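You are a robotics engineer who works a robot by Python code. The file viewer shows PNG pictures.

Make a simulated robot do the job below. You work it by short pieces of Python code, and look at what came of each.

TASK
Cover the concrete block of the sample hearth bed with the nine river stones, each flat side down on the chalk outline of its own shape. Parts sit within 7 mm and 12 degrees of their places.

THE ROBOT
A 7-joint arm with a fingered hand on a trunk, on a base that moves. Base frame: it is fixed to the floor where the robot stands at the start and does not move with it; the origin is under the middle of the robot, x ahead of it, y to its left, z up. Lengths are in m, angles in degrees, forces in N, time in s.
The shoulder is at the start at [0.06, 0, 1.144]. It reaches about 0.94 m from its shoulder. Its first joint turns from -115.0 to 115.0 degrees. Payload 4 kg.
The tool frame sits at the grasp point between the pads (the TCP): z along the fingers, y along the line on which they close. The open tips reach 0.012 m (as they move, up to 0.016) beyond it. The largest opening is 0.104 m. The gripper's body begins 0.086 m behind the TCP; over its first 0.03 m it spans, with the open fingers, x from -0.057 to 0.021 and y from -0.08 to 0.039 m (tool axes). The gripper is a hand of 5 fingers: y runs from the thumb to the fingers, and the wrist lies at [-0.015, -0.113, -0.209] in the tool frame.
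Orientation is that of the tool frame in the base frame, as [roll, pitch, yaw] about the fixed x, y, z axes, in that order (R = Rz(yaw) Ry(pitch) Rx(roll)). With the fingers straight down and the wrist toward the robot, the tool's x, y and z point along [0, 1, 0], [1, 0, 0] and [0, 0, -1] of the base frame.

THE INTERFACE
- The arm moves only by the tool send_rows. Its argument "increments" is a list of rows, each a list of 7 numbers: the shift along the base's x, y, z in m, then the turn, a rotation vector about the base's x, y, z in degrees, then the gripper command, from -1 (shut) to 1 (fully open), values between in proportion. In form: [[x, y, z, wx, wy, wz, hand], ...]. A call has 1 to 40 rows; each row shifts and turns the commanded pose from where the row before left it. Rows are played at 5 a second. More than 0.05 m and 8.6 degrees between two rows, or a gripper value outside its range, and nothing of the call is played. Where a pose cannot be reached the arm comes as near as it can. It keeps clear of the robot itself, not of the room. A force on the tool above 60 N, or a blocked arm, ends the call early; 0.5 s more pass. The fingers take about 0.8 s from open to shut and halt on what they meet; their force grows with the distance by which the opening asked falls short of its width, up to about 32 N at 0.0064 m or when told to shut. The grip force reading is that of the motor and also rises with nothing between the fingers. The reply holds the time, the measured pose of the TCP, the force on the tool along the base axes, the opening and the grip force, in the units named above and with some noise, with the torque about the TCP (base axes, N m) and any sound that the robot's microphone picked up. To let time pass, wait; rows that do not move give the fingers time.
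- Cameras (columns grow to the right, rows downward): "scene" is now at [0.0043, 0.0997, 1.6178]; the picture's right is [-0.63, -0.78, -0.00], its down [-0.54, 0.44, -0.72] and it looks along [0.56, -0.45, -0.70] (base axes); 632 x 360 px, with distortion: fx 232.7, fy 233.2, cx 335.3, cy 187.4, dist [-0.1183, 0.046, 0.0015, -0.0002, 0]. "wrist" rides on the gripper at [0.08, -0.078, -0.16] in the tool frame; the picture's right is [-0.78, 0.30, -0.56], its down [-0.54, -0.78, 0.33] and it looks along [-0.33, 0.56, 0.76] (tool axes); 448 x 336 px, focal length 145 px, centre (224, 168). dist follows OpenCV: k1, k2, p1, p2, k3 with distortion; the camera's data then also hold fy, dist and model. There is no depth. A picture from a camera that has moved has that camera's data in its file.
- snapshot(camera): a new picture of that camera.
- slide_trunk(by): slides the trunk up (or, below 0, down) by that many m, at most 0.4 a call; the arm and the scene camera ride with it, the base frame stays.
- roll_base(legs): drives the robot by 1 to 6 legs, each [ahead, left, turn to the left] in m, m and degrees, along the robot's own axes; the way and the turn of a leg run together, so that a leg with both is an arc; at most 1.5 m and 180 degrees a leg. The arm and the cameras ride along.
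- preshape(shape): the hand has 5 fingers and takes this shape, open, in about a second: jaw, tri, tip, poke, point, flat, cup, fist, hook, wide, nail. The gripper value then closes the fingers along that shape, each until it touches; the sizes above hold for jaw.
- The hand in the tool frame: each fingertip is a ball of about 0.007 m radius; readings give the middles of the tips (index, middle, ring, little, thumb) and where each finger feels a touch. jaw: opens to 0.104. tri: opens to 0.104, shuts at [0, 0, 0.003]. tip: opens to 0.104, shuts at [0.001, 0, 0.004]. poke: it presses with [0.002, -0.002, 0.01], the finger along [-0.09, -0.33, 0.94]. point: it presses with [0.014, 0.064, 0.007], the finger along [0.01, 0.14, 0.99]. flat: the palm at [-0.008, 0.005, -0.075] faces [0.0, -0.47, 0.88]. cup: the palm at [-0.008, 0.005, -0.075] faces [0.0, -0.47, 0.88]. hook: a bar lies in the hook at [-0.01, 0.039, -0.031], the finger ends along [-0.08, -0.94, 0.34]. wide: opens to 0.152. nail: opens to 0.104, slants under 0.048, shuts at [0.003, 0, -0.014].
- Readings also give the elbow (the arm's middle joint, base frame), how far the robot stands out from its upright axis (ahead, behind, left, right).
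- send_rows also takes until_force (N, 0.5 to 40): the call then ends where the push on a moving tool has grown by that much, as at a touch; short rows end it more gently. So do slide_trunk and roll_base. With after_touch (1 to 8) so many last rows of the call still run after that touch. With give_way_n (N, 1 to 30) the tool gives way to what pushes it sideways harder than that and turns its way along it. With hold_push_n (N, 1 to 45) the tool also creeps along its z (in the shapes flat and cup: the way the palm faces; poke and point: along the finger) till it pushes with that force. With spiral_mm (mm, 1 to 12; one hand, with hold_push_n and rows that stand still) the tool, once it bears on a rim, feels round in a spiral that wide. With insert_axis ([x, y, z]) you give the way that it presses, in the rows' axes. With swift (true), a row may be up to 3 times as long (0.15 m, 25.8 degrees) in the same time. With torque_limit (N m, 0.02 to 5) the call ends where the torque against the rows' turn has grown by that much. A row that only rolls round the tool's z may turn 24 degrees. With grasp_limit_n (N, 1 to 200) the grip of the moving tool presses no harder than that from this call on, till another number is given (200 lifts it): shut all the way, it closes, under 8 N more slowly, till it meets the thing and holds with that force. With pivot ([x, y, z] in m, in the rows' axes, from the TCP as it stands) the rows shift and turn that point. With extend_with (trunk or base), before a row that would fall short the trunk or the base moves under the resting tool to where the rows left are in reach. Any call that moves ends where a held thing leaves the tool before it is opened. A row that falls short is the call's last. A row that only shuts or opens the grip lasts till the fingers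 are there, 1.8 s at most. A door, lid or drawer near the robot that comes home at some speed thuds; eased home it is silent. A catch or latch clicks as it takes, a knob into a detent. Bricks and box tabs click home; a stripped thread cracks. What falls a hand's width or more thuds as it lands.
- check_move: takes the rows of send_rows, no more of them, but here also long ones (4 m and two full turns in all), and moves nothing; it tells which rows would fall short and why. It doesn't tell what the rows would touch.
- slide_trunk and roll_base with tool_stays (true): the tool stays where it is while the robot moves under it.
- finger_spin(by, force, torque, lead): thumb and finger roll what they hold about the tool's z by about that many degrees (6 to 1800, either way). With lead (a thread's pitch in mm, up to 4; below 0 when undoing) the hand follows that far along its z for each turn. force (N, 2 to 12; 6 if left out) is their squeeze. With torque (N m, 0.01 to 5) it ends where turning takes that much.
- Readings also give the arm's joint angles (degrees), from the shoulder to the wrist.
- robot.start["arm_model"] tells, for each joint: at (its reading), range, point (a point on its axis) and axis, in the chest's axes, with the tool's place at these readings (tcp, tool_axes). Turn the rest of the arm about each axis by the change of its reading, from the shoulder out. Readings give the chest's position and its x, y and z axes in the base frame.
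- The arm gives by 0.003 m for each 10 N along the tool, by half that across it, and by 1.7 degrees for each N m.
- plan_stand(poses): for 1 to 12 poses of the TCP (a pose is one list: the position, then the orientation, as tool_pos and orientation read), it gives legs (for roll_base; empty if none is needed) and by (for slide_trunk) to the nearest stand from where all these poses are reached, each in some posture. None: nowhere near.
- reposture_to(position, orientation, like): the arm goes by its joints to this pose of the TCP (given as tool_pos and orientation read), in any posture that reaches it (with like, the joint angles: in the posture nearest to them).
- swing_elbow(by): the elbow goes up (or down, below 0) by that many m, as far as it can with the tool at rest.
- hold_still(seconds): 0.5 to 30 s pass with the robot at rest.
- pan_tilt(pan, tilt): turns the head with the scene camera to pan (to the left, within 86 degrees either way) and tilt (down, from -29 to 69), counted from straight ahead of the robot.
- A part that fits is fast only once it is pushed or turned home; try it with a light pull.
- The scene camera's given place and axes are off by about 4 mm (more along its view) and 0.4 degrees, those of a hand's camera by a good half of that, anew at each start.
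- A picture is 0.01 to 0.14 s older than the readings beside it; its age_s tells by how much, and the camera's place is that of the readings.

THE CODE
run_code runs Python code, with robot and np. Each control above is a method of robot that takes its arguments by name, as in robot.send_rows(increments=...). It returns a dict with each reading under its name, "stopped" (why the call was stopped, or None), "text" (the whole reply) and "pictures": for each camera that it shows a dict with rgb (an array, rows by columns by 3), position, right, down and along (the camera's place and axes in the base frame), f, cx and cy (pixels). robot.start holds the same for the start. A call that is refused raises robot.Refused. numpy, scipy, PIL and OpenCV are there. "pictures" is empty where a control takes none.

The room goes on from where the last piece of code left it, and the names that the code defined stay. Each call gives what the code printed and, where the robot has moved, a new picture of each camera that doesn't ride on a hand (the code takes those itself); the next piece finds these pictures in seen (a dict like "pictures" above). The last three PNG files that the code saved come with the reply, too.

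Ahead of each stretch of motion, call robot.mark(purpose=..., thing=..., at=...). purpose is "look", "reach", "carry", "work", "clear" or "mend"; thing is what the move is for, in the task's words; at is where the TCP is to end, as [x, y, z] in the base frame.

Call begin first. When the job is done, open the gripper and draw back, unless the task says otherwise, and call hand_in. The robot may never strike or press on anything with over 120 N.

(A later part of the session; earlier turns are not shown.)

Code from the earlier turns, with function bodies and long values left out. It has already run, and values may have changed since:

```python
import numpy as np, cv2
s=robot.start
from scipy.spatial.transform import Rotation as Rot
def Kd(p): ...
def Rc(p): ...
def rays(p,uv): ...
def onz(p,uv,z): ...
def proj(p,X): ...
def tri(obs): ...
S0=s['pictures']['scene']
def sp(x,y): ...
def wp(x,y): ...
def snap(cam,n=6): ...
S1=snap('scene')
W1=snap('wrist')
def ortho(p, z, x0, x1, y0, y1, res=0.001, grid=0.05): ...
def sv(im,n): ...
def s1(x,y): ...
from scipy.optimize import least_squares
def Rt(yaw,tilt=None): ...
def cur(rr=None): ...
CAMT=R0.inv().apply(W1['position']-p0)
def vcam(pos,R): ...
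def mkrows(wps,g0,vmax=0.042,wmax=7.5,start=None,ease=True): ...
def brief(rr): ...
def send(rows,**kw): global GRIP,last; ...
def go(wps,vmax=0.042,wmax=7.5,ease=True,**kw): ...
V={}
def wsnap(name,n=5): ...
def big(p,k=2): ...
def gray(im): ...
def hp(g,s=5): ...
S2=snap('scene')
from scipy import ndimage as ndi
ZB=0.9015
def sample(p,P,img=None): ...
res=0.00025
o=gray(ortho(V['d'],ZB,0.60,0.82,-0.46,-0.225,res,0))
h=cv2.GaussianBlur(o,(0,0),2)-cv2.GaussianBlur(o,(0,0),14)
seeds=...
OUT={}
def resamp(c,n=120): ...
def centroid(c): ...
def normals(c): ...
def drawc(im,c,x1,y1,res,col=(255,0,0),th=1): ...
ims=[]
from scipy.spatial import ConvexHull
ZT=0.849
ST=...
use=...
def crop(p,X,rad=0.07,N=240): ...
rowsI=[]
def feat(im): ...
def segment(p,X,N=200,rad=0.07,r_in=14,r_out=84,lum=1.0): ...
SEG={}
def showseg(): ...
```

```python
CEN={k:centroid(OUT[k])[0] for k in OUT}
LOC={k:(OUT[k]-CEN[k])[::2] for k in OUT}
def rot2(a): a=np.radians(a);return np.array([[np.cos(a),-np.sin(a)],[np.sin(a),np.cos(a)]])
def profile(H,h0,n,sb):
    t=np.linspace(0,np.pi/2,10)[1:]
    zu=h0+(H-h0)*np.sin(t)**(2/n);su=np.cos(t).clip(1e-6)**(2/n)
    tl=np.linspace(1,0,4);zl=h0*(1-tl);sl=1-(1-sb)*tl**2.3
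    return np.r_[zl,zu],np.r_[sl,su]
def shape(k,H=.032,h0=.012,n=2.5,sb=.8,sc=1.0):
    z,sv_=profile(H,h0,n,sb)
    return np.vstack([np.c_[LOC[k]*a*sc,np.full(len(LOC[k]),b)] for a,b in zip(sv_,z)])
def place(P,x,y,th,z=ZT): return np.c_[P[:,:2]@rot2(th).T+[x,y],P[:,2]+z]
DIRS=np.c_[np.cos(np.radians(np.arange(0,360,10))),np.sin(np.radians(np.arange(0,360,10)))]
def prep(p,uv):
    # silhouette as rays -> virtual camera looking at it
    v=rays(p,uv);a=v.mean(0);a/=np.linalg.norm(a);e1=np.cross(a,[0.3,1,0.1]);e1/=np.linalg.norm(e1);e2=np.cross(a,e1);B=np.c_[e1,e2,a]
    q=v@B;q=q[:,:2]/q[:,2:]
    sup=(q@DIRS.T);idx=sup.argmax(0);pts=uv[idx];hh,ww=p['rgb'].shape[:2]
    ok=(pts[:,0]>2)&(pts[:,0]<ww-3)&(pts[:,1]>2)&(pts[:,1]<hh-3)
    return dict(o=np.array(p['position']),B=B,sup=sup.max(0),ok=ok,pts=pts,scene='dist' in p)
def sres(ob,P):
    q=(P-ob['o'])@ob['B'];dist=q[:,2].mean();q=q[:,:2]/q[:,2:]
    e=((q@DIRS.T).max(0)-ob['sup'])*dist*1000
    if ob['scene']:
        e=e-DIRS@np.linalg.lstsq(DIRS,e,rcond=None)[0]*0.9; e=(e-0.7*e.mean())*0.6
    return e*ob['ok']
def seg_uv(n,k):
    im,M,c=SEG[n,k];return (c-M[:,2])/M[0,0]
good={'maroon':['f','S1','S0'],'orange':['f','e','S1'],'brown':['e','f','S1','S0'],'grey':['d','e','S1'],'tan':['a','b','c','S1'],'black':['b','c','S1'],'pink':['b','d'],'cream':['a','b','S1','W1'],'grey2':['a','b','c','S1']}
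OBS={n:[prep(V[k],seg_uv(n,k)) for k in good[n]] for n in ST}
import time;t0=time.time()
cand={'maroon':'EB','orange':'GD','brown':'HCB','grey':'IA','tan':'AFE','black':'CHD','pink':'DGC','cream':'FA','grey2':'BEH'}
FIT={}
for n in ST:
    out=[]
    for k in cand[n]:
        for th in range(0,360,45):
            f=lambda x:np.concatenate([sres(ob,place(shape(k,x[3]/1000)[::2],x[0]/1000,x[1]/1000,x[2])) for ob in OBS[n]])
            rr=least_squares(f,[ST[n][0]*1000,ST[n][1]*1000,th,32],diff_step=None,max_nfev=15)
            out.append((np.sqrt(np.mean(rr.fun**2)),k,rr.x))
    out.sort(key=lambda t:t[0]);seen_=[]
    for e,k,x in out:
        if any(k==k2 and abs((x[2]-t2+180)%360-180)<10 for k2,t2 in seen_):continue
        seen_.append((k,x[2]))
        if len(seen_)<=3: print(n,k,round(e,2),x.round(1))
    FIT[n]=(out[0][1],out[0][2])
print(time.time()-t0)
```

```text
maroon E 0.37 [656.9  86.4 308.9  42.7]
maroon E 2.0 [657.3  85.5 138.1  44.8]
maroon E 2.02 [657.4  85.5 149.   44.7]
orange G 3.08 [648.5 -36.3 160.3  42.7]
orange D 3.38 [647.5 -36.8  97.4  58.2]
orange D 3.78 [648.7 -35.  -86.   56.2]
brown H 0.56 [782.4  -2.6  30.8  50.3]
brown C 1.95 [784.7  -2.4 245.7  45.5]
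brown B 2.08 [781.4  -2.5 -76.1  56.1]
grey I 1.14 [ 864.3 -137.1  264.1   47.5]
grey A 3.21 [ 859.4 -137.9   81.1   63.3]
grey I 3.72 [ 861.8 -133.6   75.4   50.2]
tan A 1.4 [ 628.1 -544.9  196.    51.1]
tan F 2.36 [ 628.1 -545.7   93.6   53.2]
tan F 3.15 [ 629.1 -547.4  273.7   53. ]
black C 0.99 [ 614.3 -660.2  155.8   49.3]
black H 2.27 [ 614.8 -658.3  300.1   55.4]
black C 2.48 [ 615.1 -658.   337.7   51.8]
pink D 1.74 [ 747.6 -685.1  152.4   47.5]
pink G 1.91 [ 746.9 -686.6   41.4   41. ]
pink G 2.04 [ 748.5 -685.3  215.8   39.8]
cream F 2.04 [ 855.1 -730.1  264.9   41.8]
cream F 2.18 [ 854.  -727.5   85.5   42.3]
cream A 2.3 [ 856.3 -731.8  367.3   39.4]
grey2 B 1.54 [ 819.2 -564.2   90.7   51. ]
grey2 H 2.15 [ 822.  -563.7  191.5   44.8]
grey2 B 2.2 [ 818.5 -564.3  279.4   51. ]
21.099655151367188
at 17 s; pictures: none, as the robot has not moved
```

```python
def sil(p,P,n=72):
    uv=proj(p,P);return resamp(uv[ConvexHull(uv).vertices],n)
HANDM=np.zeros((336,448),np.uint8)
cv2.fillPoly(HANDM,[np.array([[222,160],[232,148],[262,138],[290,148],[352,198],[400,198],[448,212],[448,336],[345,336],[306,280],[308,262],[275,222],[235,240],[205,255],[195,243],[206,224],[222,215],[240,188],[258,180],[232,175]])],1)
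def edges(p,P,w=3.0,mask=None,lumw=0.6):
    c=sil(p,P);nn=normals(c)
    if ((c-c.mean(0))*nn).sum()<0: nn=-nn
    L=np.log(p['rgbf']+6);F=np.dstack([(L[...,0]-L[...,1])*3,(L[...,1]-L[...,2])*2.5,L.mean(2)*lumw])
    t=np.arange(-w,w+.01,.1);Q=c[:,None]+t[None,:,None]*nn[:,None]
    pr=np.stack([ndi.map_coordinates(F[...,i],[Q[...,1],Q[...,0]],order=3,mode='nearest') for i in range(3)],-1)
    pr=ndi.gaussian_filter1d(pr,0.7,axis=0,mode='wrap')
    g=np.linalg.norm(np.gradient(pr,axis=1),axis=2)*np.exp(-.5*(t/(w*1.0))**2)
    i=g.argmax(1);pts=c+t[i][:,None]*nn;hh,ww=p['rgb'].shape[:2]
    ok=(i>0)&(i<len(t)-1)&(pts[:,0]>2)&(pts[:,0]<ww-3)&(pts[:,1]>2)&(pts[:,1]<hh-3)
    if mask is not None: ok&=mask[np.clip(pts[:,1].round().astype(int),0,hh-1),np.clip(pts[:,0].round().astype(int),0,ww-1)]==0
    return pts,nn,ok
def prep2(p,pts,nn,ok):
    # each edge point + tangent = a tangent plane of the stone
    tt=np.c_[-nn[:,1],nn[:,0]];v=rays(p,pts);v2=rays(p,pts+tt*.5);vo=rays(p,pts+nn*.5)
    N=np.cross(v,v2);N/=np.linalg.norm(N,axis=1,keepdims=True);N*=np.sign((N*(vo-v)).sum(1))[:,None]
    return dict(N=N[ok],d=(N@np.array(p['position']))[ok],scene='dist' in p,w=1.0)
def pres(ob,P):
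    e=((P@ob['N'].T).max(0)-ob['d'])*1000
    if ob['scene']:
        e=e-ob['N']@np.linalg.lstsq(ob['N'],e,rcond=0.1)[0]*0.9;e=e*0.5
    return e*ob['w']
def mk(k,x): return place(shape(k,x[3]/1000,x[4]/1000,x[5],x[6],x[7]),x[0]/1000,x[1]/1000,x[2])
def fitfull(n,k,x0,views,iters=3):
    x=np.array(x0,float)
    for it in range(iters):
        P=mk(k,x);E={v:edges(V[v],P,w=(3.0 if it==0 else 2.0)*(0.6 if v in('S0','S1','S2','W1') else 1),mask=None if 'dist' in V[v] else V[v].get('mask',HANDM)) for v in views}
        obs=[prep2(V[v],*E[v]) for v in views]
        for ob,v in zip(obs,views):
            if v=='W1': ob['scene']=True
        f=lambda x:np.r_[np.concatenate([pres(ob,mk(k,x)) for ob in obs]),(x[4]-15)/3,(x[5]-2.5)/.4,(x[6]-.8)/.06,(x[7]-1)/.02]
        rr=least_squares(f,x,loss='soft_l1',f_scale=0.7,x_scale=[1,1,1,1,1,.1,.03,.01],max_nfev=25);x=rr.x
    return x,np.sqrt(np.mean(rr.fun**2)),E
use['tan']=['a','b','c','S1','W1']
M3={};rowsI=[]
def overlay(p,P,E=None,X=None,N=240,rad=.062):
    im,M=crop(p,P.mean(0) if X is None else X,rad,N);im=np.ascontiguousarray(im)
    c=sil(p,P)*M[0,0]+M[:,2];cv2.polylines(im,[np.round(c*16).astype(np.int32)],True,(255,0,0),1,cv2.LINE_AA,4)
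    if E is not None:
        for q in E[0][E[2]]*M[0,0]+M[:,2]: cv2.circle(im,(int(round(q[0])),int(round(q[1]))),0,(0,255,255),1)
    return im
alts={'cream':[('F',85.5)],'pink':[('D',332),('G',41),('G',216)],'grey2':[('B',280),('B',190)],'orange':[('G',340)]}
for n in ST:
    k,x=FIT[n];xx,e,E=fitfull(n,k,[*x,15,2.5,.8,1],use[n]);M3[n]=(k,xx);print(n,k,round(e,2),xx.round(2))
    l=[overlay(V[v],mk(k,xx),E[v]) for v in use[n]];l+=[np.zeros_like(l[0])]*(5-len(l));rowsI.append(np.hstack(l))
    for k2,th in alts.get(n,[]):
        x2,e,_=fitfull(n,k2,[x[0],x[1],th,x[3],15,2.5,.8,1],use[n]);print('     alt',k2,round(e,2),x2.round(2))
sv(np.vstack(rowsI[:5]),'a.png');sv(np.vstack(rowsI[5:]),'b.png')
```

```text
maroon E 0.48 [656.88  86.4  309.08  41.79  14.2    2.37   0.75   0.99]
orange G 0.72 [646.5  -37.84 162.21  35.61  21.36   2.38   0.83   1.  ]
     alt G 1.04 [646.68 -36.79 338.44  65.88  13.6    1.77   0.83   0.95]
brown H 0.43 [782.6   -2.6   30.58  45.49  13.06   2.97   0.88   1.  ]
grey I 0.84 [ 8.6384e+02 -1.3765e+02  2.6214e+02  4.3800e+01  1.4470e+01  2.5500e+00
  8.4000e-01  1.0200e+00]
tan A 0.75 [ 628.34 -545.62  196.22   42.7    17.42    2.99    0.86    1.04]
black C 0.55 [ 613.87 -660.51  155.57   40.3    17.5     2.88    0.85    1.01]
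pink D 0.6 [ 7.4729e+02 -6.8486e+02  1.5154e+02  4.1010e+01  1.0470e+01  3.9200e+00
  7.3000e-01  1.0300e+00]
     alt D 1.36 [ 7.4720e+02 -6.8462e+02  3.3032e+02  4.2000e+01  9.5400e+00  4.0800e+00
  5.7000e-01  1.0100e+00]
     alt G 1.1 [ 7.4614e+02 -6.8470e+02  4.1110e+01  4.3960e+01  1.2520e+01  3.2300e+00
  6.3000e-01  9.4000e-01]
     alt G 1.13 [ 7.4815e+02 -6.8384e+02  2.1584e+02  4.1750e+01  1.0830e+01  3.5500e+00
  5.3000e-01  9.4000e-01]
cream F 0.88 [ 8.5012e+02 -7.2962e+02  2.6713e+02  3.7280e+01  1.6730e+01  4.5100e+00
  4.0000e-01  1.0200e+00]
     alt F 1.23 [ 8.5046e+02 -7.2769e+02  8.5030e+01  4.1830e+01  1.4270e+01  2.5800e+00
  5.0000e-02  1.0300e+00]
grey2 B 0.7 [ 8.1819e+02 -5.6491e+02  9.0820e+01  4.4420e+01  1.4610e+01  4.1200e+00
  5.4000e-01  1.0200e+00]
     alt B 1.3 [ 8.1725e+02 -5.6549e+02  2.8416e+02  5.0130e+01  1.3270e+01  2.7800e+00
  4.5000e-01  1.0000e+00]
     alt B 1.68 [ 8.1775e+02 -5.6410e+02  2.1800e+02  6.7890e+01  2.8450e+01  1.1000e+00
  4.8000e-01  1.1200e+00]
at 17 s; pictures: a.png, b.png
```

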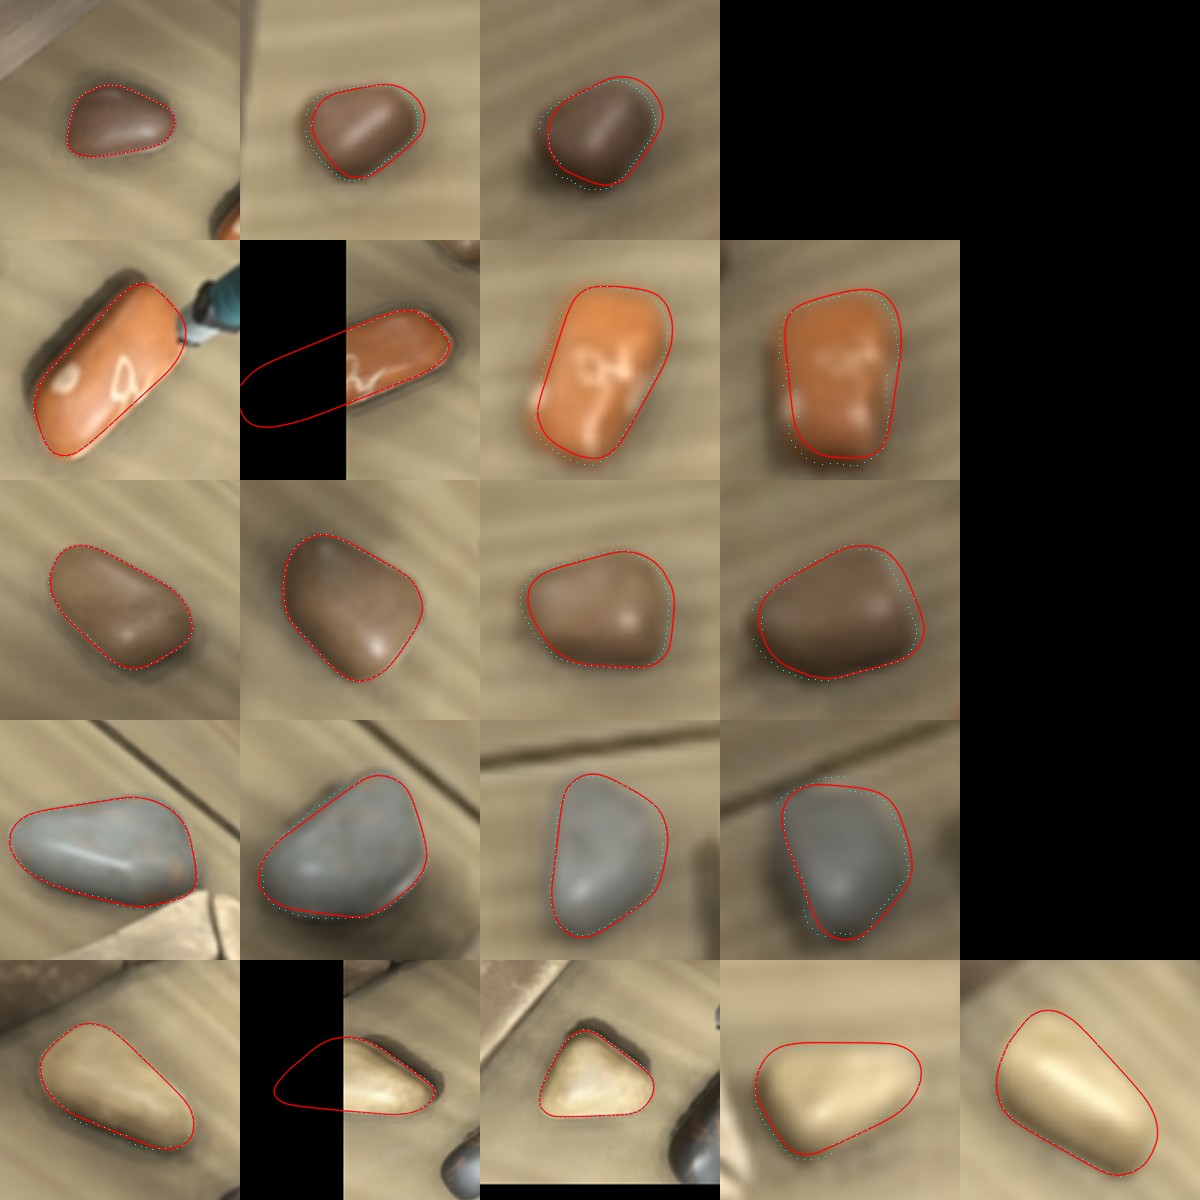

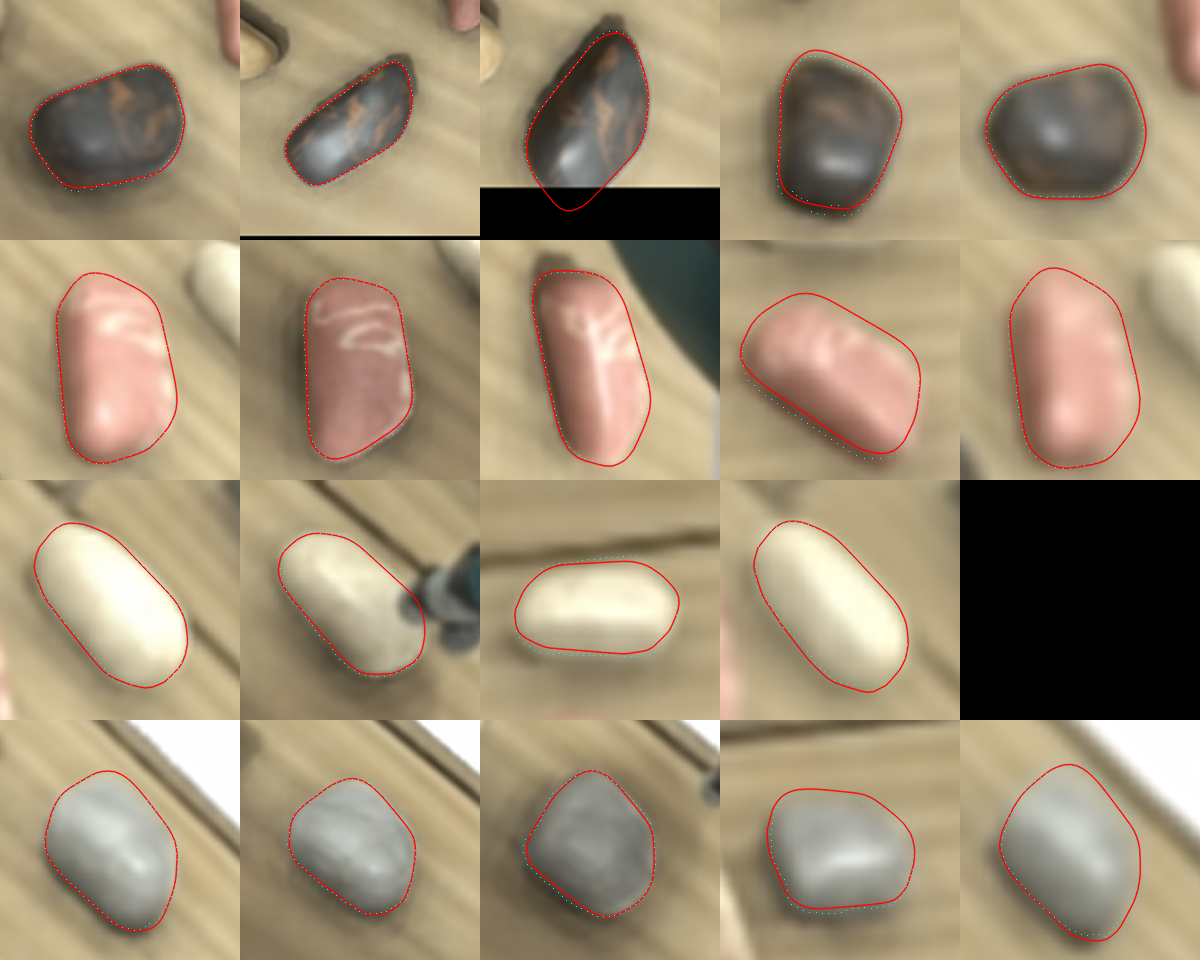

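```python
np.set_printoptions(suppress=True,linewidth=160)
TS=np.array([0,.06,.16,.3,.45,.6,.73,.85,.94,1.0])
def shp(k,H,prof,dx=0,dy=0,sx=0,sy=0,sc=1):
    L=LOC[k]*sc;out=[]
    for t,a in zip(TS,prof):
        q=L*a+np.array([dx,dy])*max(0,(t-.3)/.7)**1.5
        out.append(np.c_[q,t*(H+q@np.array([sx,sy]))])
    return np.vstack(out)
def mk2(k,x,prof): return place(shp(k,x[3]/1000,prof,x[4]/1000,x[5]/1000,x[6],x[7],x[8]),x[0]/1000,x[1]/1000,x[2])
prof=np.array([.8,.9,.97,1,.99,.95,.87,.73,.5,.2])
X={n:np.r_[M3[n][1][:4],0,0,0,0,1] for n in ST};KEY={n:M3[n][0] for n in ST}
for n in ST: X[n][3]=42
def getobs(n,x,views,w=2.0):
    P=mk2(KEY[n],x,prof);E={v:edges(V[v],P,w=w*(0.8 if v in('S0','S1','S2','W1') else 1),mask=None if 'dist' in V[v] else V[v].get('mask',HANDM)) for v in views}
    obs=[prep2(V[v],*E[v]) for v in views]
    for ob,v in zip(obs,views):
        if v=='W1': ob['scene']=True
    return obs,E
def resn(n,x,obs,prof):
    P=mk2(KEY[n],x,prof)
    return np.r_[np.concatenate([pres(ob,P) for ob in obs]),x[4]/2,x[5]/2,x[6]/.04,x[7]/.04,(x[8]-1)/.004,(x[3]-42)/5]
XS=[1,1,1,1,1,1,.02,.02,.005]
for it in range(4):
    OB={n:getobs(n,X[n],use[n],3 if it==0 else 2) for n in ST}
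    for j in range(2):
        for n in ST:
            rr=least_squares(lambda x:resn(n,x,OB[n][0],prof),X[n],loss='soft_l1',f_scale=.7,x_scale=XS,max_nfev=12);X[n]=rr.x
        fp=lambda q:np.r_[np.concatenate([resn(n,X[n],OB[n][0],q) for n in ST]),np.maximum(0,np.diff(np.diff(q)/np.diff(TS)))*30,(q-np.array([.8,.9,.97,1,.99,.95,.87,.73,.5,.2]))*15]
        rr=least_squares(fp,prof,loss='soft_l1',f_scale=.7,x_scale=.02,max_nfev=10);prof=rr.x
    print(it,np.sqrt(np.mean(rr.fun**2)),prof.round(3))
for n in ST: print(n,KEY[n],X[n].round(2),np.sqrt(np.mean(resn(n,X[n],OB[n][0],prof)**2)).round(2))
rowsI=[]
for n in ST:
    l=[overlay(V[v],mk2(KEY[n],X[n],prof),OB[n][1][v]) for v in use[n]];l+=[np.zeros_like(l[0])]*(5-len(l));rowsI.append(np.hstack(l))
sv(np.vstack(rowsI[:5]),'a.png');sv(np.vstack(rowsI[5:]),'b.png')
```

```text
0 0.9460918675341503 [0.662 0.892 0.967 0.996 0.996 0.961 0.881 0.723 0.397 0.158]
1 0.7689830824124898 [0.689 0.888 0.964 0.995 1.001 0.966 0.888 0.72  0.376 0.134]
2 0.762426093482441 [0.685 0.884 0.963 0.995 1.004 0.971 0.893 0.72  0.372 0.127]
3 0.7512658404939958 [0.682 0.881 0.962 0.995 1.006 0.975 0.897 0.72  0.372 0.129]
maroon E [656.88  86.13 309.02  39.47  -0.39   0.3   -0.02   0.02   0.99] 0.31
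orange G [645.16 -37.9  163.87  40.68 -10.25   0.42   0.06   0.01   0.98] 0.88
brown H [781.81  -2.85  30.11  46.18   2.29   0.92   0.04  -0.07   1.  ] 0.42
grey I [ 863.22 -138.9   261.01   41.8    -5.73    1.66   -0.02    0.02    1.  ] 0.84
tan A [ 628.84 -545.47  196.94   47.79    2.17   -0.24    0.01    0.01    1.03] 0.83
black C [ 614.31 -660.59  155.27   45.12    0.39    0.15    0.07    0.01    1.01] 0.55
pink D [ 746.68 -684.86  152.41   45.04   -1.41    1.45   -0.03   -0.08    1.03] 0.59
cream F [ 854.4  -731.01  265.91   40.01   -0.03    1.64    0.01   -0.08    1.02] 1.0
grey2 B [ 817.9  -564.47   92.02   52.58   -0.59  -12.32    0.06    0.39    1.01] 0.96
at 17 s; pictures: a.png, b.png
```

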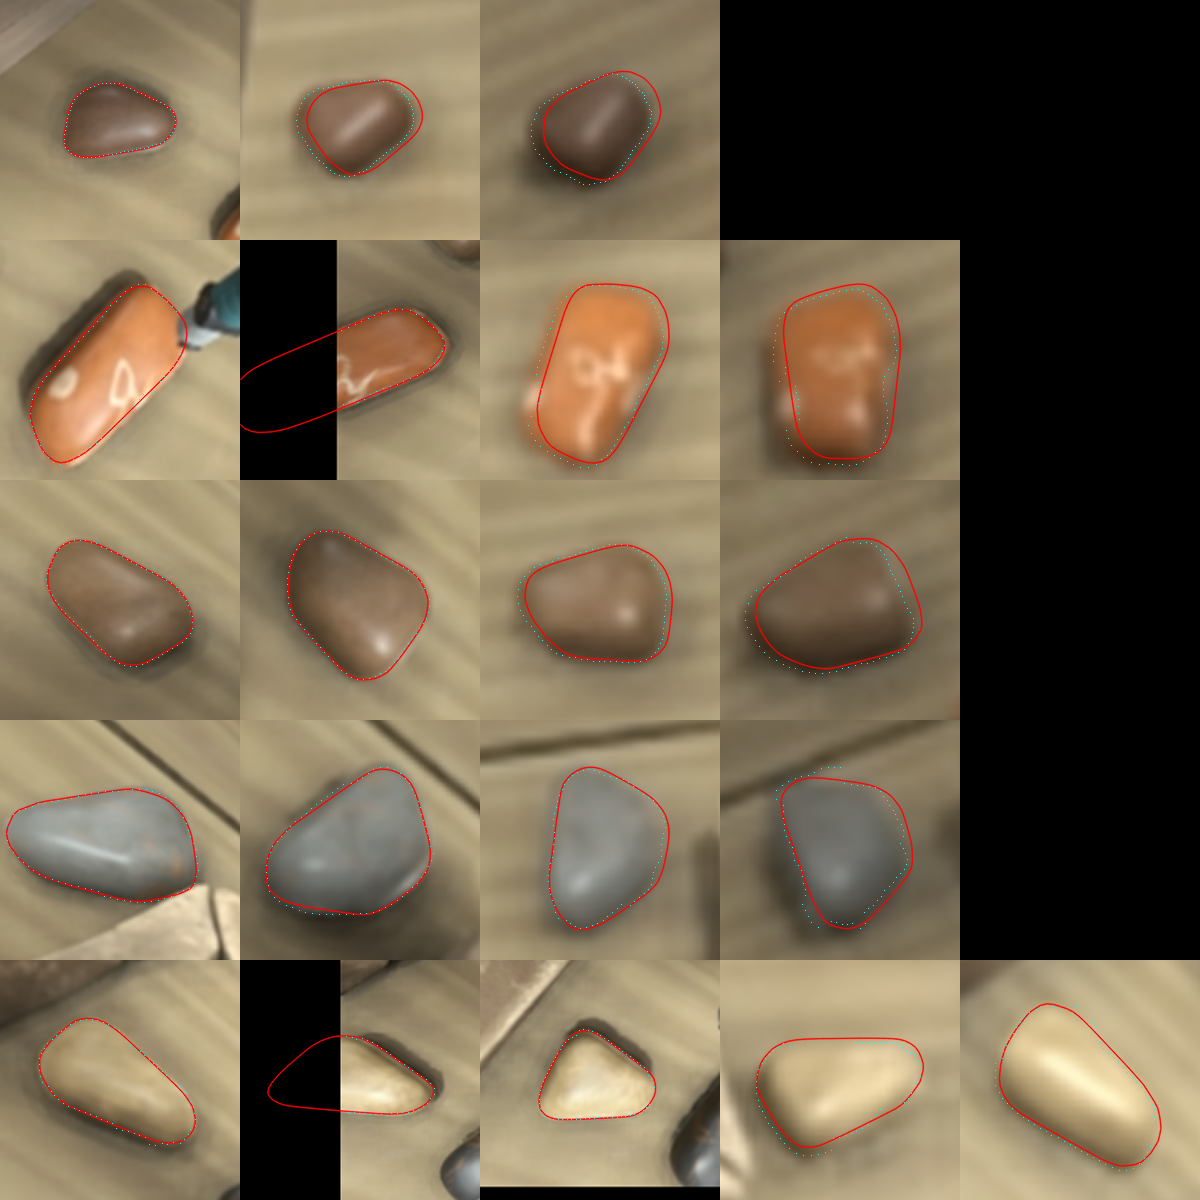

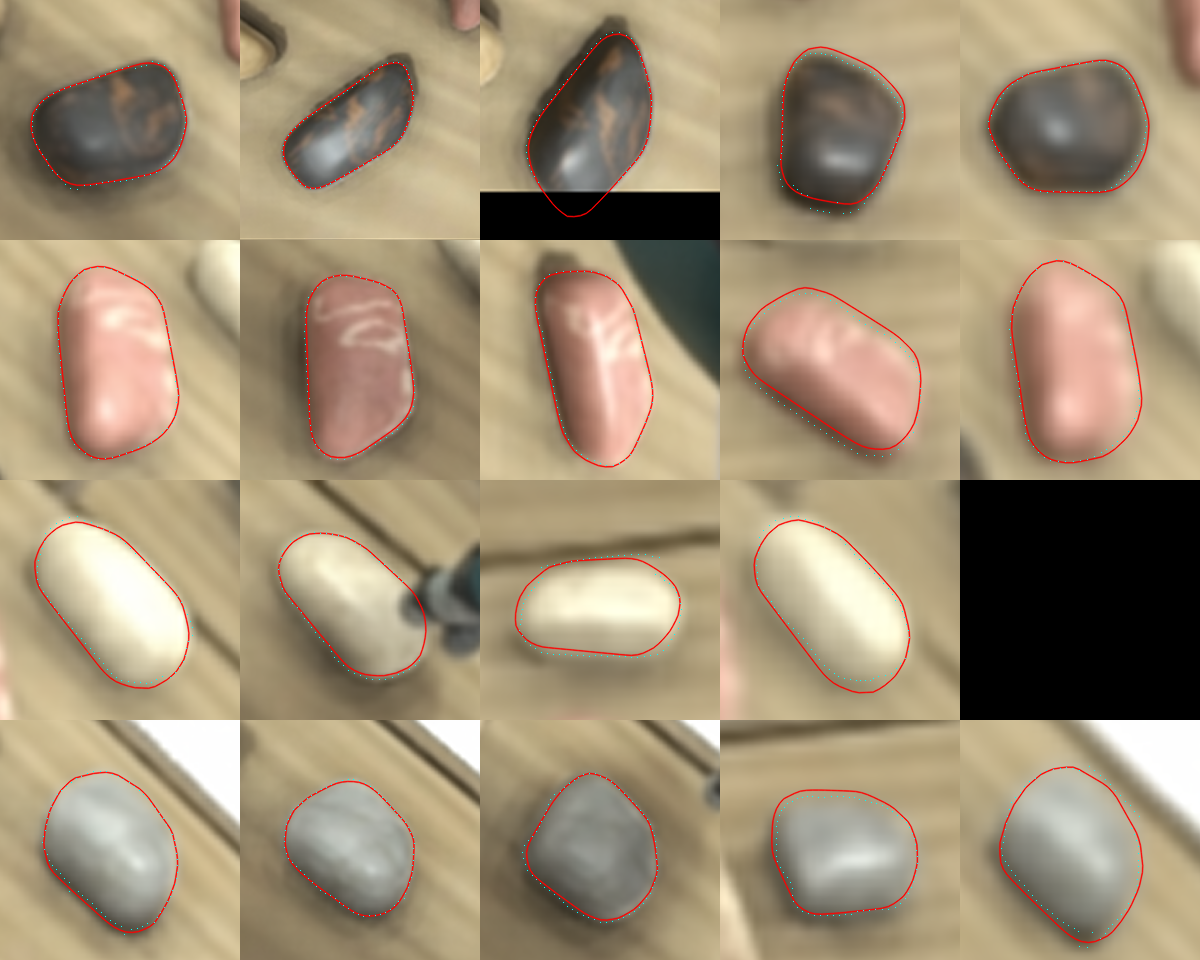

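```python
from matplotlib.path import Path as _P
```

```text
Traceback (most recent call last):
  File "code15", line 2, in <module>
    from matplotlib.path import Path as _P
ModuleNotFoundError: No module named 'matplotlib'
at 17 s; pictures: none, as the robot has not moved
```

```python
NAME={KEY[n]:n for n in ST}
SEC={k:resamp(CEN[k]+(OUT[k]-CEN[k])*0.99,400) for k in OUT}
def contact(k,c,ex,ey,x,side,R=0.007):
    q=SEC[k]-c;u=q@ex-x;v=(q@ey)*side;m=np.abs(u)<R*0.95
    if not m.any(): return None
    vv=v[m]+np.sqrt(R*R-u[m]**2);i=vv.argmax();ang=np.degrees(np.arcsin(-u[m][i]/R))
    return vv[i],ang,SEC[k][m][i]
def gr(k,psi,off,fx=(0.006,-0.011),op=0.003):
    a=np.radians(psi);ex=np.array([np.cos(a),np.sin(a)]);ey=np.array([np.sin(a),-np.cos(a)]);c=CEN[k]+ex*off
    T=contact(k,c,ex,ey,0,-1);F=[contact(k,c,ex,ey,x,1) for x in fx]
    if T is None or any(f is None for f in F): return None
    balls=[c-ey*(T[0]+op)]+[c+ex*x+ey*(f[0]+op) for x,f in zip(fx,F)]
    vF=min(f[0] for f in F);w=T[0]+vF-0.014
    cl={j:min(np.linalg.norm(SEC[j]-b,axis=1).min()*(-1 if cv2.pointPolygonTest((SEC[j]*1000).astype(np.float32),tuple(map(float,b*1000)),False)>0 else 1) for b in balls)-0.007 for j in OUT if j!=k}
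    # friction need: best force line from thumb contact to a point between finger contacts
    def ang(d,n): return np.degrees(np.arccos(np.clip(d@n/np.linalg.norm(d),-1,1)))
    nT=(T[2]-(c-ey*T[0]))/0.007;nF=[(f[2]-(c+ex*x+ey*f[0]))/0.007 for x,f in zip(fx,F)]
    best=99
    for t in np.linspace(0.2,0.8,4) if len(fx)>1 else [0]:
        pF=F[0][2]*(1-t)+F[-1][2]*t;n=nF[0]*(1-t)+nF[-1]*t;n/=np.linalg.norm(n);d=pF-T[2]
        best=min(best,max(ang(d,nT),ang(-d,n)))
    return dict(k=k,psi=psi,off=off,w=w,mid=(vF-T[0])/2,tcp=c+ey*(vF-T[0])/2,fr=best,aT=T[1],aF=[f[1] for f in F],dv=F[0][0]-F[-1][0],cl=cl,balls=balls)
GR={}
for mode,fx in (('tri',(0.006,-0.011)),('tip',(0.0,))):
    for k in OUT:
        L=[]
        for psi in range(0,360 if mode=='tri' else 180,4):
            for off in np.arange(-0.010,0.0101,0.002):
                g=gr(k,psi,off,fx)
                if g and g['fr']<26 and g['w']<0.095:
                    g['cost']=g['fr']+abs(off-(0.001 if mode=='tri' else 0))*1200+(abs(g['dv'])*800)+0.2*abs(g['aT']);g['need']=frozenset(j for j,v in g['cl'].items() if v<0.0005);L.append(g)
        GR[mode,k]=L
        best={}
        for g in L:
            if g['need'] not in best or g['cost']<best[g['need']]['cost']: best[g['need']]=g
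        for nd,g in sorted(best.items(),key=lambda t:t[1]['cost']):
            if any(n2<nd and g2['cost']<=g['cost'] for n2,g2 in best.items()): continue
            print(mode,k,NAME[k],'absent',''.join(sorted(nd)),'cost %.0f psi %d off %.0f w %.0f fr %.0f dv %.1f'%(g['cost'],g['psi'],g['off']*1e3,g['w']*1e3,g['fr'],g['dv']*1e3))
```

```text
tri A tan absent B cost 7 psi 348 off 2 w 72 fr 5 dv -0.9
tri A tan absent D cost 17 psi 68 off -8 w 42 fr 2 dv -2.6
tri A tan absent  cost 41 psi 112 off -10 w 46 fr 21 dv 8.4
tri B grey2 absent AF cost 2 psi 124 off 2 w 55 fr 1 dv -0.1
tri B grey2 absent F cost 4 psi 116 off 0 w 54 fr 0 dv 3.2
tri B grey2 absent CE cost 6 psi 48 off 0 w 67 fr 2 dv -2.3
tri B grey2 absent E cost 7 psi 224 off 2 w 67 fr 3 dv 3.0
tri B grey2 absent AC cost 9 psi 348 off 2 w 48 fr 6 dv 2.9
tri B grey2 absent C cost 14 psi 40 off 0 w 67 fr 10 dv 1.1
tri B grey2 absent  cost 30 psi 48 off 6 w 62 fr 15 dv -7.2
tri C black absent G cost 3 psi 108 off 0 w 77 fr 2 dv -0.1
tri C black absent B cost 9 psi 176 off 6 w 51 fr 0 dv 2.3
tri C black absent F cost 13 psi 64 off 2 w 71 fr 9 dv 0.5
tri C black absent  cost 21 psi 112 off -2 w 76 fr 15 dv 0.2
tri D pink absent AH cost 5 psi 240 off 0 w 44 fr 3 dv -1.1
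tri D pink absent E cost 5 psi 140 off 0 w 84 fr 3 dv -0.3
tri D pink absent  cost 27 psi 176 off 0 w 78 fr 20 dv -1.6
tri E maroon absent BHI cost 4 psi 240 off 0 w 52 fr 1 dv -1.5
tri E maroon absent BI cost 6 psi 84 off -2 w 50 fr 1 dv -0.1
tri E maroon absent DFI cost 7 psi 324 off -2 w 39 fr 2 dv -1.6
tri E maroon absent DF cost 9 psi 144 off 6 w 41 fr 1 dv 0.9
tri E maroon absent FH cost 14 psi 4 off -2 w 41 fr 6 dv 2.9
tri E maroon absent FI cost 17 psi 280 off 6 w 48 fr 10 dv -1.0
tri E maroon absent I cost 18 psi 276 off 2 w 48 fr 13 dv 2.0
tri E maroon absent BH cost 35 psi 56 off 10 w 48 fr 16 dv -4.7
tri F cream absent BCI cost 4 psi 84 off 0 w 74 fr 2 dv -0.3
tri F cream absent BGI cost 6 psi 264 off 4 w 74 fr 2 dv -0.5
tri F cream absent EG cost 10 psi 344 off 0 w 37 fr 7 dv 0.1
tri F cream absent BI cost 12 psi 260 off 0 w 70 fr 6 dv 5.2
tri F cream absent BC cost 18 psi 92 off 0 w 72 fr 13 dv -2.2
tri F cream absent BG cost 20 psi 96 off 2 w 70 fr 14 dv -3.7
tri F cream absent CI cost 20 psi 252 off 2 w 68 fr 12 dv 6.2
tri F cream absent B cost 24 psi 96 off 4 w 70 fr 16 dv -4.7
tri F cream absent CE cost 39 psi 196 off -10 w 39 fr 18 dv 6.7
tri G orange absent C cost 3 psi 268 off 0 w 91 fr 1 dv 0.1
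tri G orange absent F cost 9 psi 348 off 2 w 50 fr 6 dv -2.6
tri G orange absent I cost 25 psi 0 off -10 w 54 fr 8 dv 1.0
tri G orange absent  cost 28 psi 240 off 0 w 86 fr 20 dv 2.9
tri H brown absent I cost 7 psi 140 off 0 w 69 fr 4 dv -2.4
tri H brown absent DE cost 12 psi 48 off -6 w 51 fr 0 dv -1.8
tri H brown absent D cost 16 psi 56 off 2 w 49 fr 10 dv -2.2
tri H brown absent E cost 16 psi 176 off 0 w 64 fr 13 dv -3.1
tri I grey absent E cost 3 psi 268 off 0 w 52 fr 0 dv 0.5
tri I grey absent GH cost 13 psi 172 off 8 w 86 fr 2 dv 3.8
tri I grey absent G cost 14 psi 356 off -6 w 87 fr 4 dv -1.7
tri I grey absent F cost 22 psi 208 off -2 w 71 fr 13 dv -4.2
tri I grey absent H cost 22 psi 152 off -2 w 79 fr 13 dv 4.0
tri I grey absent  cost 34 psi 192 off 4 w 80 fr 24 dv -2.2
tip A tan absent B cost 5 psi 168 off -2 w 73 fr 3 dv 0.0
tip A tan absent D cost 14 psi 72 off 0 w 40 fr 12 dv 0.0
tip B grey2 absent F cost 2 psi 120 off 0 w 57 fr 2 dv 0.0
tip B grey2 absent E cost 4 psi 44 off -2 w 70 fr 1 dv 0.0
tip B grey2 absent AC cost 8 psi 164 off 0 w 50 fr 7 dv 0.0
tip B grey2 absent  cost 12 psi 40 off 0 w 70 fr 10 dv 0.0
tip C black absent G cost 6 psi 108 off -2 w 79 fr 3 dv 0.0
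tip C black absent B cost 10 psi 0 off -6 w 53 fr 2 dv 0.0
tip C black absent F cost 11 psi 60 off 0 w 72 fr 9 dv 0.0
tip C black absent  cost 19 psi 112 off -2 w 78 fr 14 dv 0.0
tip D pink absent AH cost 4 psi 60 off 0 w 45 fr 3 dv 0.0
tip D pink absent E cost 4 psi 136 off -2 w 86 fr 1 dv 0.0
tip D pink absent  cost 25 psi 176 off 0 w 80 fr 21 dv 0.0
tip E maroon absent BHI cost 4 psi 52 off 2 w 54 fr 1 dv 0.0
tip E maroon absent BI cost 7 psi 80 off -4 w 52 fr 2 dv 0.0
tip E maroon absent DF cost 10 psi 160 off 8 w 42 fr 0 dv 0.0
tip E maroon absent FH cost 12 psi 172 off 8 w 42 fr 2 dv 0.0
tip E maroon absent I cost 17 psi 96 off -2 w 50 fr 14 dv 0.0
tip E maroon absent BH cost 20 psi 44 off 4 w 54 fr 13 dv 0.0
tip F cream absent BI cost 7 psi 84 off -2 w 76 fr 4 dv 0.0
tip F cream absent EG cost 9 psi 168 off 2 w 37 fr 6 dv 0.0
tip F cream absent B cost 15 psi 92 off 0 w 74 fr 13 dv 0.0
tip F cream absent CI cost 18 psi 72 off -2 w 74 fr 13 dv 0.0
tip F cream absent CE cost 41 psi 16 off 10 w 44 fr 25 dv 0.0
tip G orange absent C cost 3 psi 92 off 0 w 92 fr 3 dv 0.0
tip G orange absent F cost 8 psi 172 off 0 w 51 fr 7 dv 0.0
tip G orange absent  cost 23 psi 56 off 0 w 88 fr 21 dv 0.0
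tip H brown absent I cost 8 psi 144 off -6 w 72 fr 1 dv 0.0
tip H brown absent E cost 12 psi 0 off 0 w 65 fr 11 dv 0.0
tip H brown absent D cost 16 psi 52 off 0 w 50 fr 13 dv 0.0
tip I grey absent E cost 1 psi 84 off 0 w 53 fr 1 dv 0.0
tip I grey absent GH cost 15 psi 172 off 8 w 90 fr 5 dv 0.0
tip I grey absent G cost 16 psi 172 off 10 w 90 fr 3 dv 0.0
tip I grey absent H cost 17 psi 152 off -2 w 82 fr 13 dv 0.0
tip I grey absent F cost 21 psi 24 off 2 w 76 fr 16 dv 0.0
tip I grey absent  cost 33 psi 12 off -4 w 83 fr 25 dv 0.0
at 17 s; pictures: none, as the robot has not moved
```

```python
robot.mark(purpose='reach',thing='first river stone',at=[0.73,-0.03,0.975])
last=robot.preshape(shape='tri');print(last['text'])
p=wsnap('g');im=big(p,3);t,R=p['tool']
for q in p['tips']:
    u=(proj(p,t+R.apply(q))[0]+.5)*3-.5;cv2.circle(im,(int(u[0]),int(u[1])),int(3*145*.007/np.linalg.norm(q-CAMT)),(255,0,0))
sv(im,'a.png')
```

```text
clock: 18.2
tool_pos: [0.7289, -0.0253, 0.9745]
orientation: [179.6, 0.2, 90.5]
ft_force: [0.0, 0.7, 0.0]
wrist_torque: [0.0, 0.01, 0.0]
grip_width: 0.102
grasp_force: 0.1
shape: tri
fingertips: [[0.0089, 0.0578, 0.0031], [-0.0096, 0.0592, 0.0034], [-0.0248, -0.0078, -0.0524], [-0.0358, -0.0094, -0.0572], [0.0009, -0.0602, 0.0019]]
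joint angles: [-88.8, 54.3, -66.0, 105.4, 58.5, 24.3, -1.6]
elbow: [0.3059, -0.0405, 1.3488]
trunk travel left (down, up): [-0.724, 0.266]
robot x, y, heading: [0.2423, -0.3259, 0.1]
stands out: [0.566, 0.276, 0.361, 0.276]
chest position: [0.2394, -0.3237, 1.1457]
chest axes: [[1.0, -0.0001, -0.0008], [0.0001, 1.0, -0.0021], [0.0008, 0.0021, 1.0]]
head pan, tilt: [-14.0, 57.1]
at 18 s; pictures: scene, a.png
```

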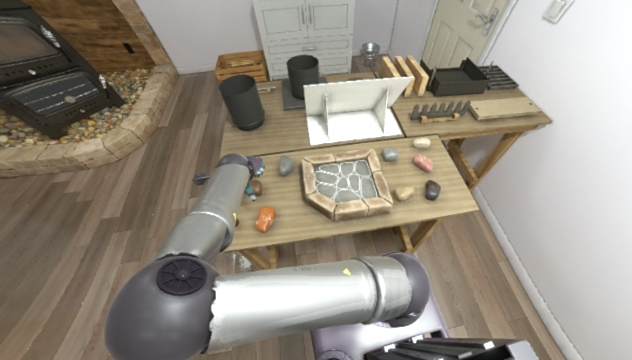

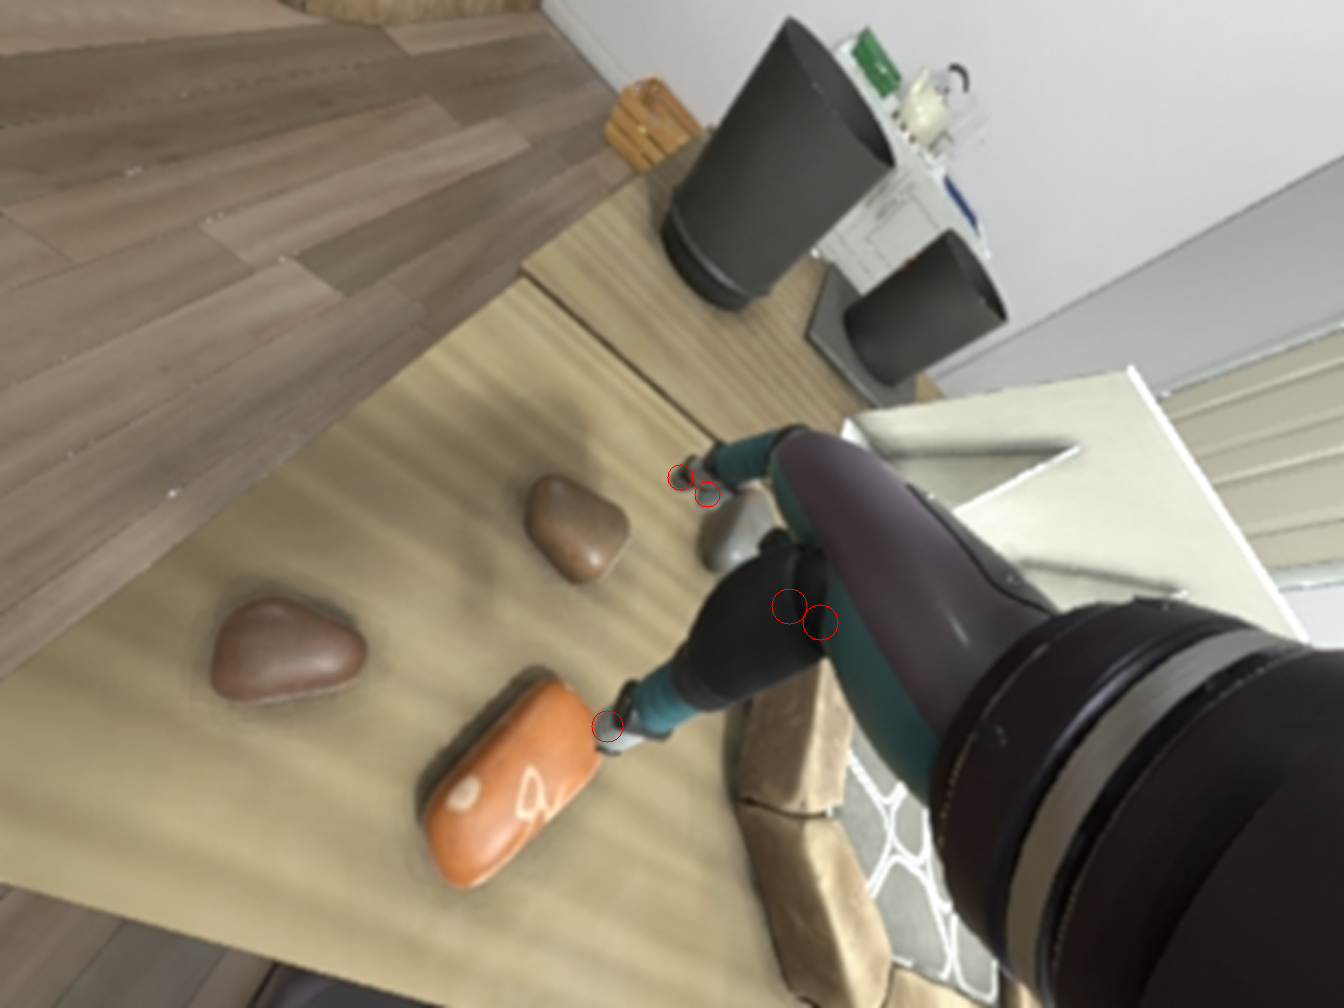

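```python
AM=s['arm_model'];AT=np.array(AM['at']);RG=np.array(AM['range']);PT=np.array(AM['point']);AX=np.array(AM['axis']);AX/=np.linalg.norm(AX,axis=1,keepdims=True)
CH=np.array([0.2395,-0.325,1.1452])
def fk(q,ch=None):
    R=np.eye(3);t=np.zeros(3);pts=[];axs=[]
    for i in range(7):
        pts.append(R@PT[i]+t);axs.append(R@AX[i])
        Ri=cv2.Rodrigues(AX[i]*np.radians(q[i]-AT[i]))[0];t=t+R@(PT[i]-Ri@PT[i]);R=R@Ri
    ch=CH if ch is None else ch
    return R@np.array(AM['tcp'])+t+ch,R@np.array(AM['tool_axes']).T,np.array(pts)+ch,np.array(axs)
pp,RR,pts,_=fk(last['joint angles']);print(pp,last['tool_pos'],Rot.from_matrix(RR).as_euler('xyz',degrees=True),pts[3])
# white stand
for n,o in [('topL',[(V['e'],wp(645,118)),(V['f'],wp(1650-896,244)),(S1,s1(757,213))]),('topR',[(V['e'],wp(822,376)),(V['c'],wp(698,853-672)),(S1,s1(1031,190))]),('gussL',[(V['e'],wp(630,211)),(V['d'],wp(1409-896,747-672))]),('gussLb',[(V['c'],wp(287,812-672)),(V['d'],wp(1296-896,897-672))]),('gussRb',[(V['c'],wp(452,947-672)),(V['b'],wp(1270-896,198))])]:
    print(n,*[np.round(t,3) for t in tri(o)])
FX=(0.008,-0.0105)   # relative to the thumb, which sits at x=+0.001
GR={}
for k in OUT:
    L=[]
    for mode,fx in (('tri',FX),('tip',(0.0,))):
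        for psi in range(0,360,4):
            for off in np.arange(-0.010,0.0101,0.002):
                g=gr(k,psi,off,fx)
                if g and g['fr']<24 and g['w']<0.095:
                    g['mode']=mode;g['cost']=g['fr']+abs(off-(0.001 if mode=='tri' else 0))*(1000 if mode=='tri' else 2000)+(abs(g['dv'])*800)+0.2*abs(g['aT'])+max(0,g['w']-0.072)*500+(8 if mode=='tip' else 0);L.append(g)
    GR[k]=L
import itertools,functools
KS='ABCDEFGHI'
def gcost(g,present):
    m=min([g['cl'][j] for j in present]+[1])
    return g['cost']+max(0,0.003-m)*2500+max(0,-m)*8000
@functools.lru_cache(None)
def bestg(k,present):
    return min(((gcost(g,present),i) for i,g in enumerate(GR[k])))
@functools.lru_cache(None)
def dp(present):
    if len(present)==9: return [(0,'')]
    out=[]
    for k in KS:
        if k in present: continue
        c,_=bestg(k,present)
        out+=[(c**2+c2,k+o) for c2,o in dp(''.join(sorted(present+k)))]
    return sorted(out)[:40]
shown=set()
for c,o in dp(''):
    sig=tuple(bestg(k,''.join(sorted(o[:o.index(k)])))[1] for k in KS)
    if sig in shown: continue
    shown.add(sig);print(o,round(c))
    for i,k in enumerate(o):
        cc,j=bestg(k,''.join(sorted(o[:i])));g=GR[k][j]
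        print('   ',k,NAME[k],g['mode'],'cost %.0f psi %d off %.0f w %.0f fr %.0f dv %.1f clear %.1f'%(cc,g['psi'],g['off']*1e3,g['w']*1e3,g['fr'],g['dv']*1e3,1e3*min([g['cl'][j] for j in o[:i]]+[.099])))
    if len(shown)>3: break
```

```text
[ 0.72880628 -0.02610129  0.97512118] [0.7289, -0.0253, 0.9745] [179.56877581   0.03127685  90.39573881] [ 0.30574155 -0.03979599  1.34934322]
topL [ 1.01  -0.26   1.113] [0.001 0.    0.001]
topR [ 0.979 -0.677  1.113] [0.001 0.001 0.001]
gussL [ 1.032 -0.345  1.055] [0. 0.]
gussLb [ 0.99  -0.338  0.856] [0.008 0.008]
gussRb [ 0.976 -0.593  0.85 ] [0. 0.]
DAEFHIGCB 1496
    D pink tri cost 4 psi 240 off 0 w 44 fr 2 dv -1.2 clear 99.0
    A tan tri cost 7 psi 340 off -2 w 72 fr 2 dv -2.1 clear 10.2
    E maroon tri cost 5 psi 248 off 0 w 51 fr 2 dv -2.2 clear 15.1
    F cream tri cost 5 psi 84 off 0 w 73 fr 2 dv -1.3 clear 20.6
    H brown tri cost 6 psi 324 off 4 w 71 fr 2 dv 0.2 clear 5.9
    I grey tri cost 23 psi 0 off -6 w 85 fr 5 dv -5.0 clear 4.4
    G orange tri cost 13 psi 252 off 0 w 89 fr 2 dv -1.4 clear 13.1
    C black tri cost 7 psi 172 off 4 w 50 fr 1 dv 2.3 clear 3.9
    B grey2 tip cost 25 psi 220 off 0 w 70 fr 10 dv 0.0 clear 0.7
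at 18 s; pictures: none, as the robot has not moved
```

```python
ORD='DAEFHIGCB'
ims=[]
for i,k in enumerate(ORD):
    g=GR[k][bestg(k,''.join(sorted(ORD[:i])))[1]]
    im=ortho(V['d'],ZB,0.59,0.83,-0.47,-0.22,0.0006,0).copy()
    f=lambda c:np.round(np.c_[(-0.22-c[:,1])/.0006,(0.83-c[:,0])/.0006]).astype(np.int32)
    for j in ORD[:i]: cv2.fillPoly(im,[f(OUT[j])],(60,60,90))
    cv2.fillPoly(im,[f(OUT[k])],(200,120,60))
    for bi,b in enumerate(g['balls']): cv2.circle(im,tuple(map(int,f(b[None])[0])),12,(255,0,0) if bi==0 else (0,255,0),2)
    cv2.putText(im,k+' '+NAME[k],(5,20),0,.7,(255,255,0),2);ims.append(im)
sv(np.vstack([np.hstack(ims[i:i+3]) for i in (0,3,6)]),'a.png')
def ik(pos,R,q0,qn=None,ch=None,iters=60,lim=True):
    q=np.array(q0,float);Rm=R.as_matrix()
    for it in range(iters):
        p,Rq,pts,ax=fk(q,ch);e=np.r_[pos-p,0.3*cv2.Rodrigues(Rm@Rq.T)[0].ravel()]
        J=np.vstack([np.cross(ax,p-pts).T,0.3*ax.T])
        Ji=J.T@np.linalg.inv(J@J.T+1e-5*np.eye(6));dq=Ji@e
        gr_=np.zeros(7);gr_[2]=-np.radians(q[2])*0.3
        dq+=(np.eye(7)-Ji@J)@gr_*(it<iters-8)
        m=np.abs(dq).max();dq*=min(1,0.2/m) if m>0 else 1
        q+=np.degrees(dq)
        if lim: q=np.clip(q,RG[:,0],RG[:,1])
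    return q,np.linalg.norm(e)
for nm,pos in [('bed',(0.72,-0.34,0.93)),('pink',(0.747,-0.685,0.88)),('brown',(0.78,0,0.88))]:
    print(nm);az=np.degrees(np.arctan2(pos[1]+.325,pos[0]-.3))
    for sgn in (1,-1):
        q=np.array([-az,35,0,100,0,-20,0.])
        for d in range(0,361,30):
            psi=90+az+sgn*d
            for dd in ([0] if d==0 else (20,10,0)): q,e=ik(np.array(pos),Rt(psi-sgn*dd),q,lim=False,iters=25)
            if d<=210: print('  psi %.0f'%psi,q.round(0),round(e,4))
```

```text
bed
  psi 88 [  6.  27.   1. 128.  -6. -12.   3.] 0.0
  psi 118 [ 15.  30.   1. 122. -87. -24.  51.] 0.0
  psi 148 [  18.   35.   -0.  112. -118.  -42.   53.] 0.0
  psi 178 [  17.   41.    0.  100. -137.  -59.   46.] 0.0
  psi 208 [  13.   46.    0.   89. -151.  -73.   34.] 0.0
  psi 238 [   7.   50.    0.   82. -165.  -83.   19.] 0.0
  psi 268 [   1.   50.    0.   81. -179.  -86.    1.] 0.0
  psi 298 [  -6.   48.    0.   85. -193.  -82.  -16.] 0.0
  psi 88 [  6.  27.   1. 128.  -6. -12.   3.] 0.0
  psi 58 [ -7.  28.  -2. 126.  78. -21. -45.] 0.0
  psi 28 [-12.  32.   0. 118. 114. -39. -50.] 0.0
  psi -2 [-13.  38.   0. 106. 136. -57. -43.] 0.0
  psi -32 [-11.  44.  -0.  94. 152. -71. -31.] 0.0
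  psi -62 [ -6.  48.  -0.  85. 167. -82. -16.] 0.0
  psi -92 [  0.  50.  -0.  81. 181. -86.   1.] 0.0
  psi -122 [  7.  50.  -0.  82. 195. -83.  19.] 0.0
pink
  psi 51 [42. 49.  2. 97. -4. -2.  1.] 0.0
  psi 81 [ 69.  56.  32.  91.   3.  11. -51.] 0.0
  psi 111 [  51.   57.    1.   78.   52.   45. -110.] 0.0
  psi 141 [  50.   65.    0.   61.   40.   68. -121.] 0.0
  psi 171 [  47.   74.    0.   42.   28.   89. -135.] 0.0
  psi 201 [  43.   83.   -0.   24.   16.  107. -154.] 0.0
  psi 231 [  38.   85.   -0.   19.    1.  113. -179.] 0.0
  psi 261 [  33.   78.   -0.   33.  -14.  103. -203.] 0.0
  psi 51 [42. 49.  2. 97. -4. -2.  1.] 0.0
  psi 21 [ 10.  55. -32.  95.   6.   7.  40.] 0.0
  psi -9 [ 27.  54.  -2.  85. -54.  42. 113.] 0.0
  psi -39 [ 27.  61.  -0.  70. -41.  65. 124.] 0.0
  psi -69 [ 29.  69.  -0.  52. -28.  85. 138.] 0.0
  psi -99 [ 33.  78.   0.  33. -15. 103. 157.] 0.0
  psi -129 [ 38.  85.   0.  19.   1. 113. 181.] 0.0
  psi -159 [ 43.  83.   0.  24.  16. 107. 206.] 0.0
brown
  psi 124 [-31.  49.   2.  96.  -4.  -2.   1.] 0.0
  psi 154 [ -5.  56.  31.  90.   6.  11. -53.] 0.0
  psi 184 [ -22.   58.    1.   77.   52.   46. -109.] 0.0
  psi 214 [ -23.   66.    0.   59.   39.   69. -120.] 0.0
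  psi 244 [ -26.   75.    0.   40.   28.   90. -134.] 0.0
  psi 274 [ -30.   84.   -0.   20.   16.  108. -153.] 0.0
  psi 304 [ -35.   88.   -0.   13.    1.  116. -179.] 0.0
  psi 334 [ -40.   80.   -0.   30.  -15.  104. -203.] 0.0
  psi 124 [-31.  49.   2.  96.  -4.  -2.   1.] 0.0
  psi 94 [-62.  55. -32.  94.   3.   8.  42.] 0.0
  psi 64 [-45.  54.  -2.  84. -54.  42. 112.] 0.0
  psi 34 [-45.  61.  -0.  69. -41.  65. 124.] 0.0
  psi 4 [-44.  70.  -0.  50. -28.  86. 138.] 0.0
  psi -26 [-40.  80.   0.  30. -15. 104. 157.] 0.0
  psi -56 [-35.  88.   0.  13.   1. 116. 181.] 0.0
  psi -86 [-30.  84.   0.  20.  16. 108. 207.] 0.0
at 18 s; pictures: a.png
```

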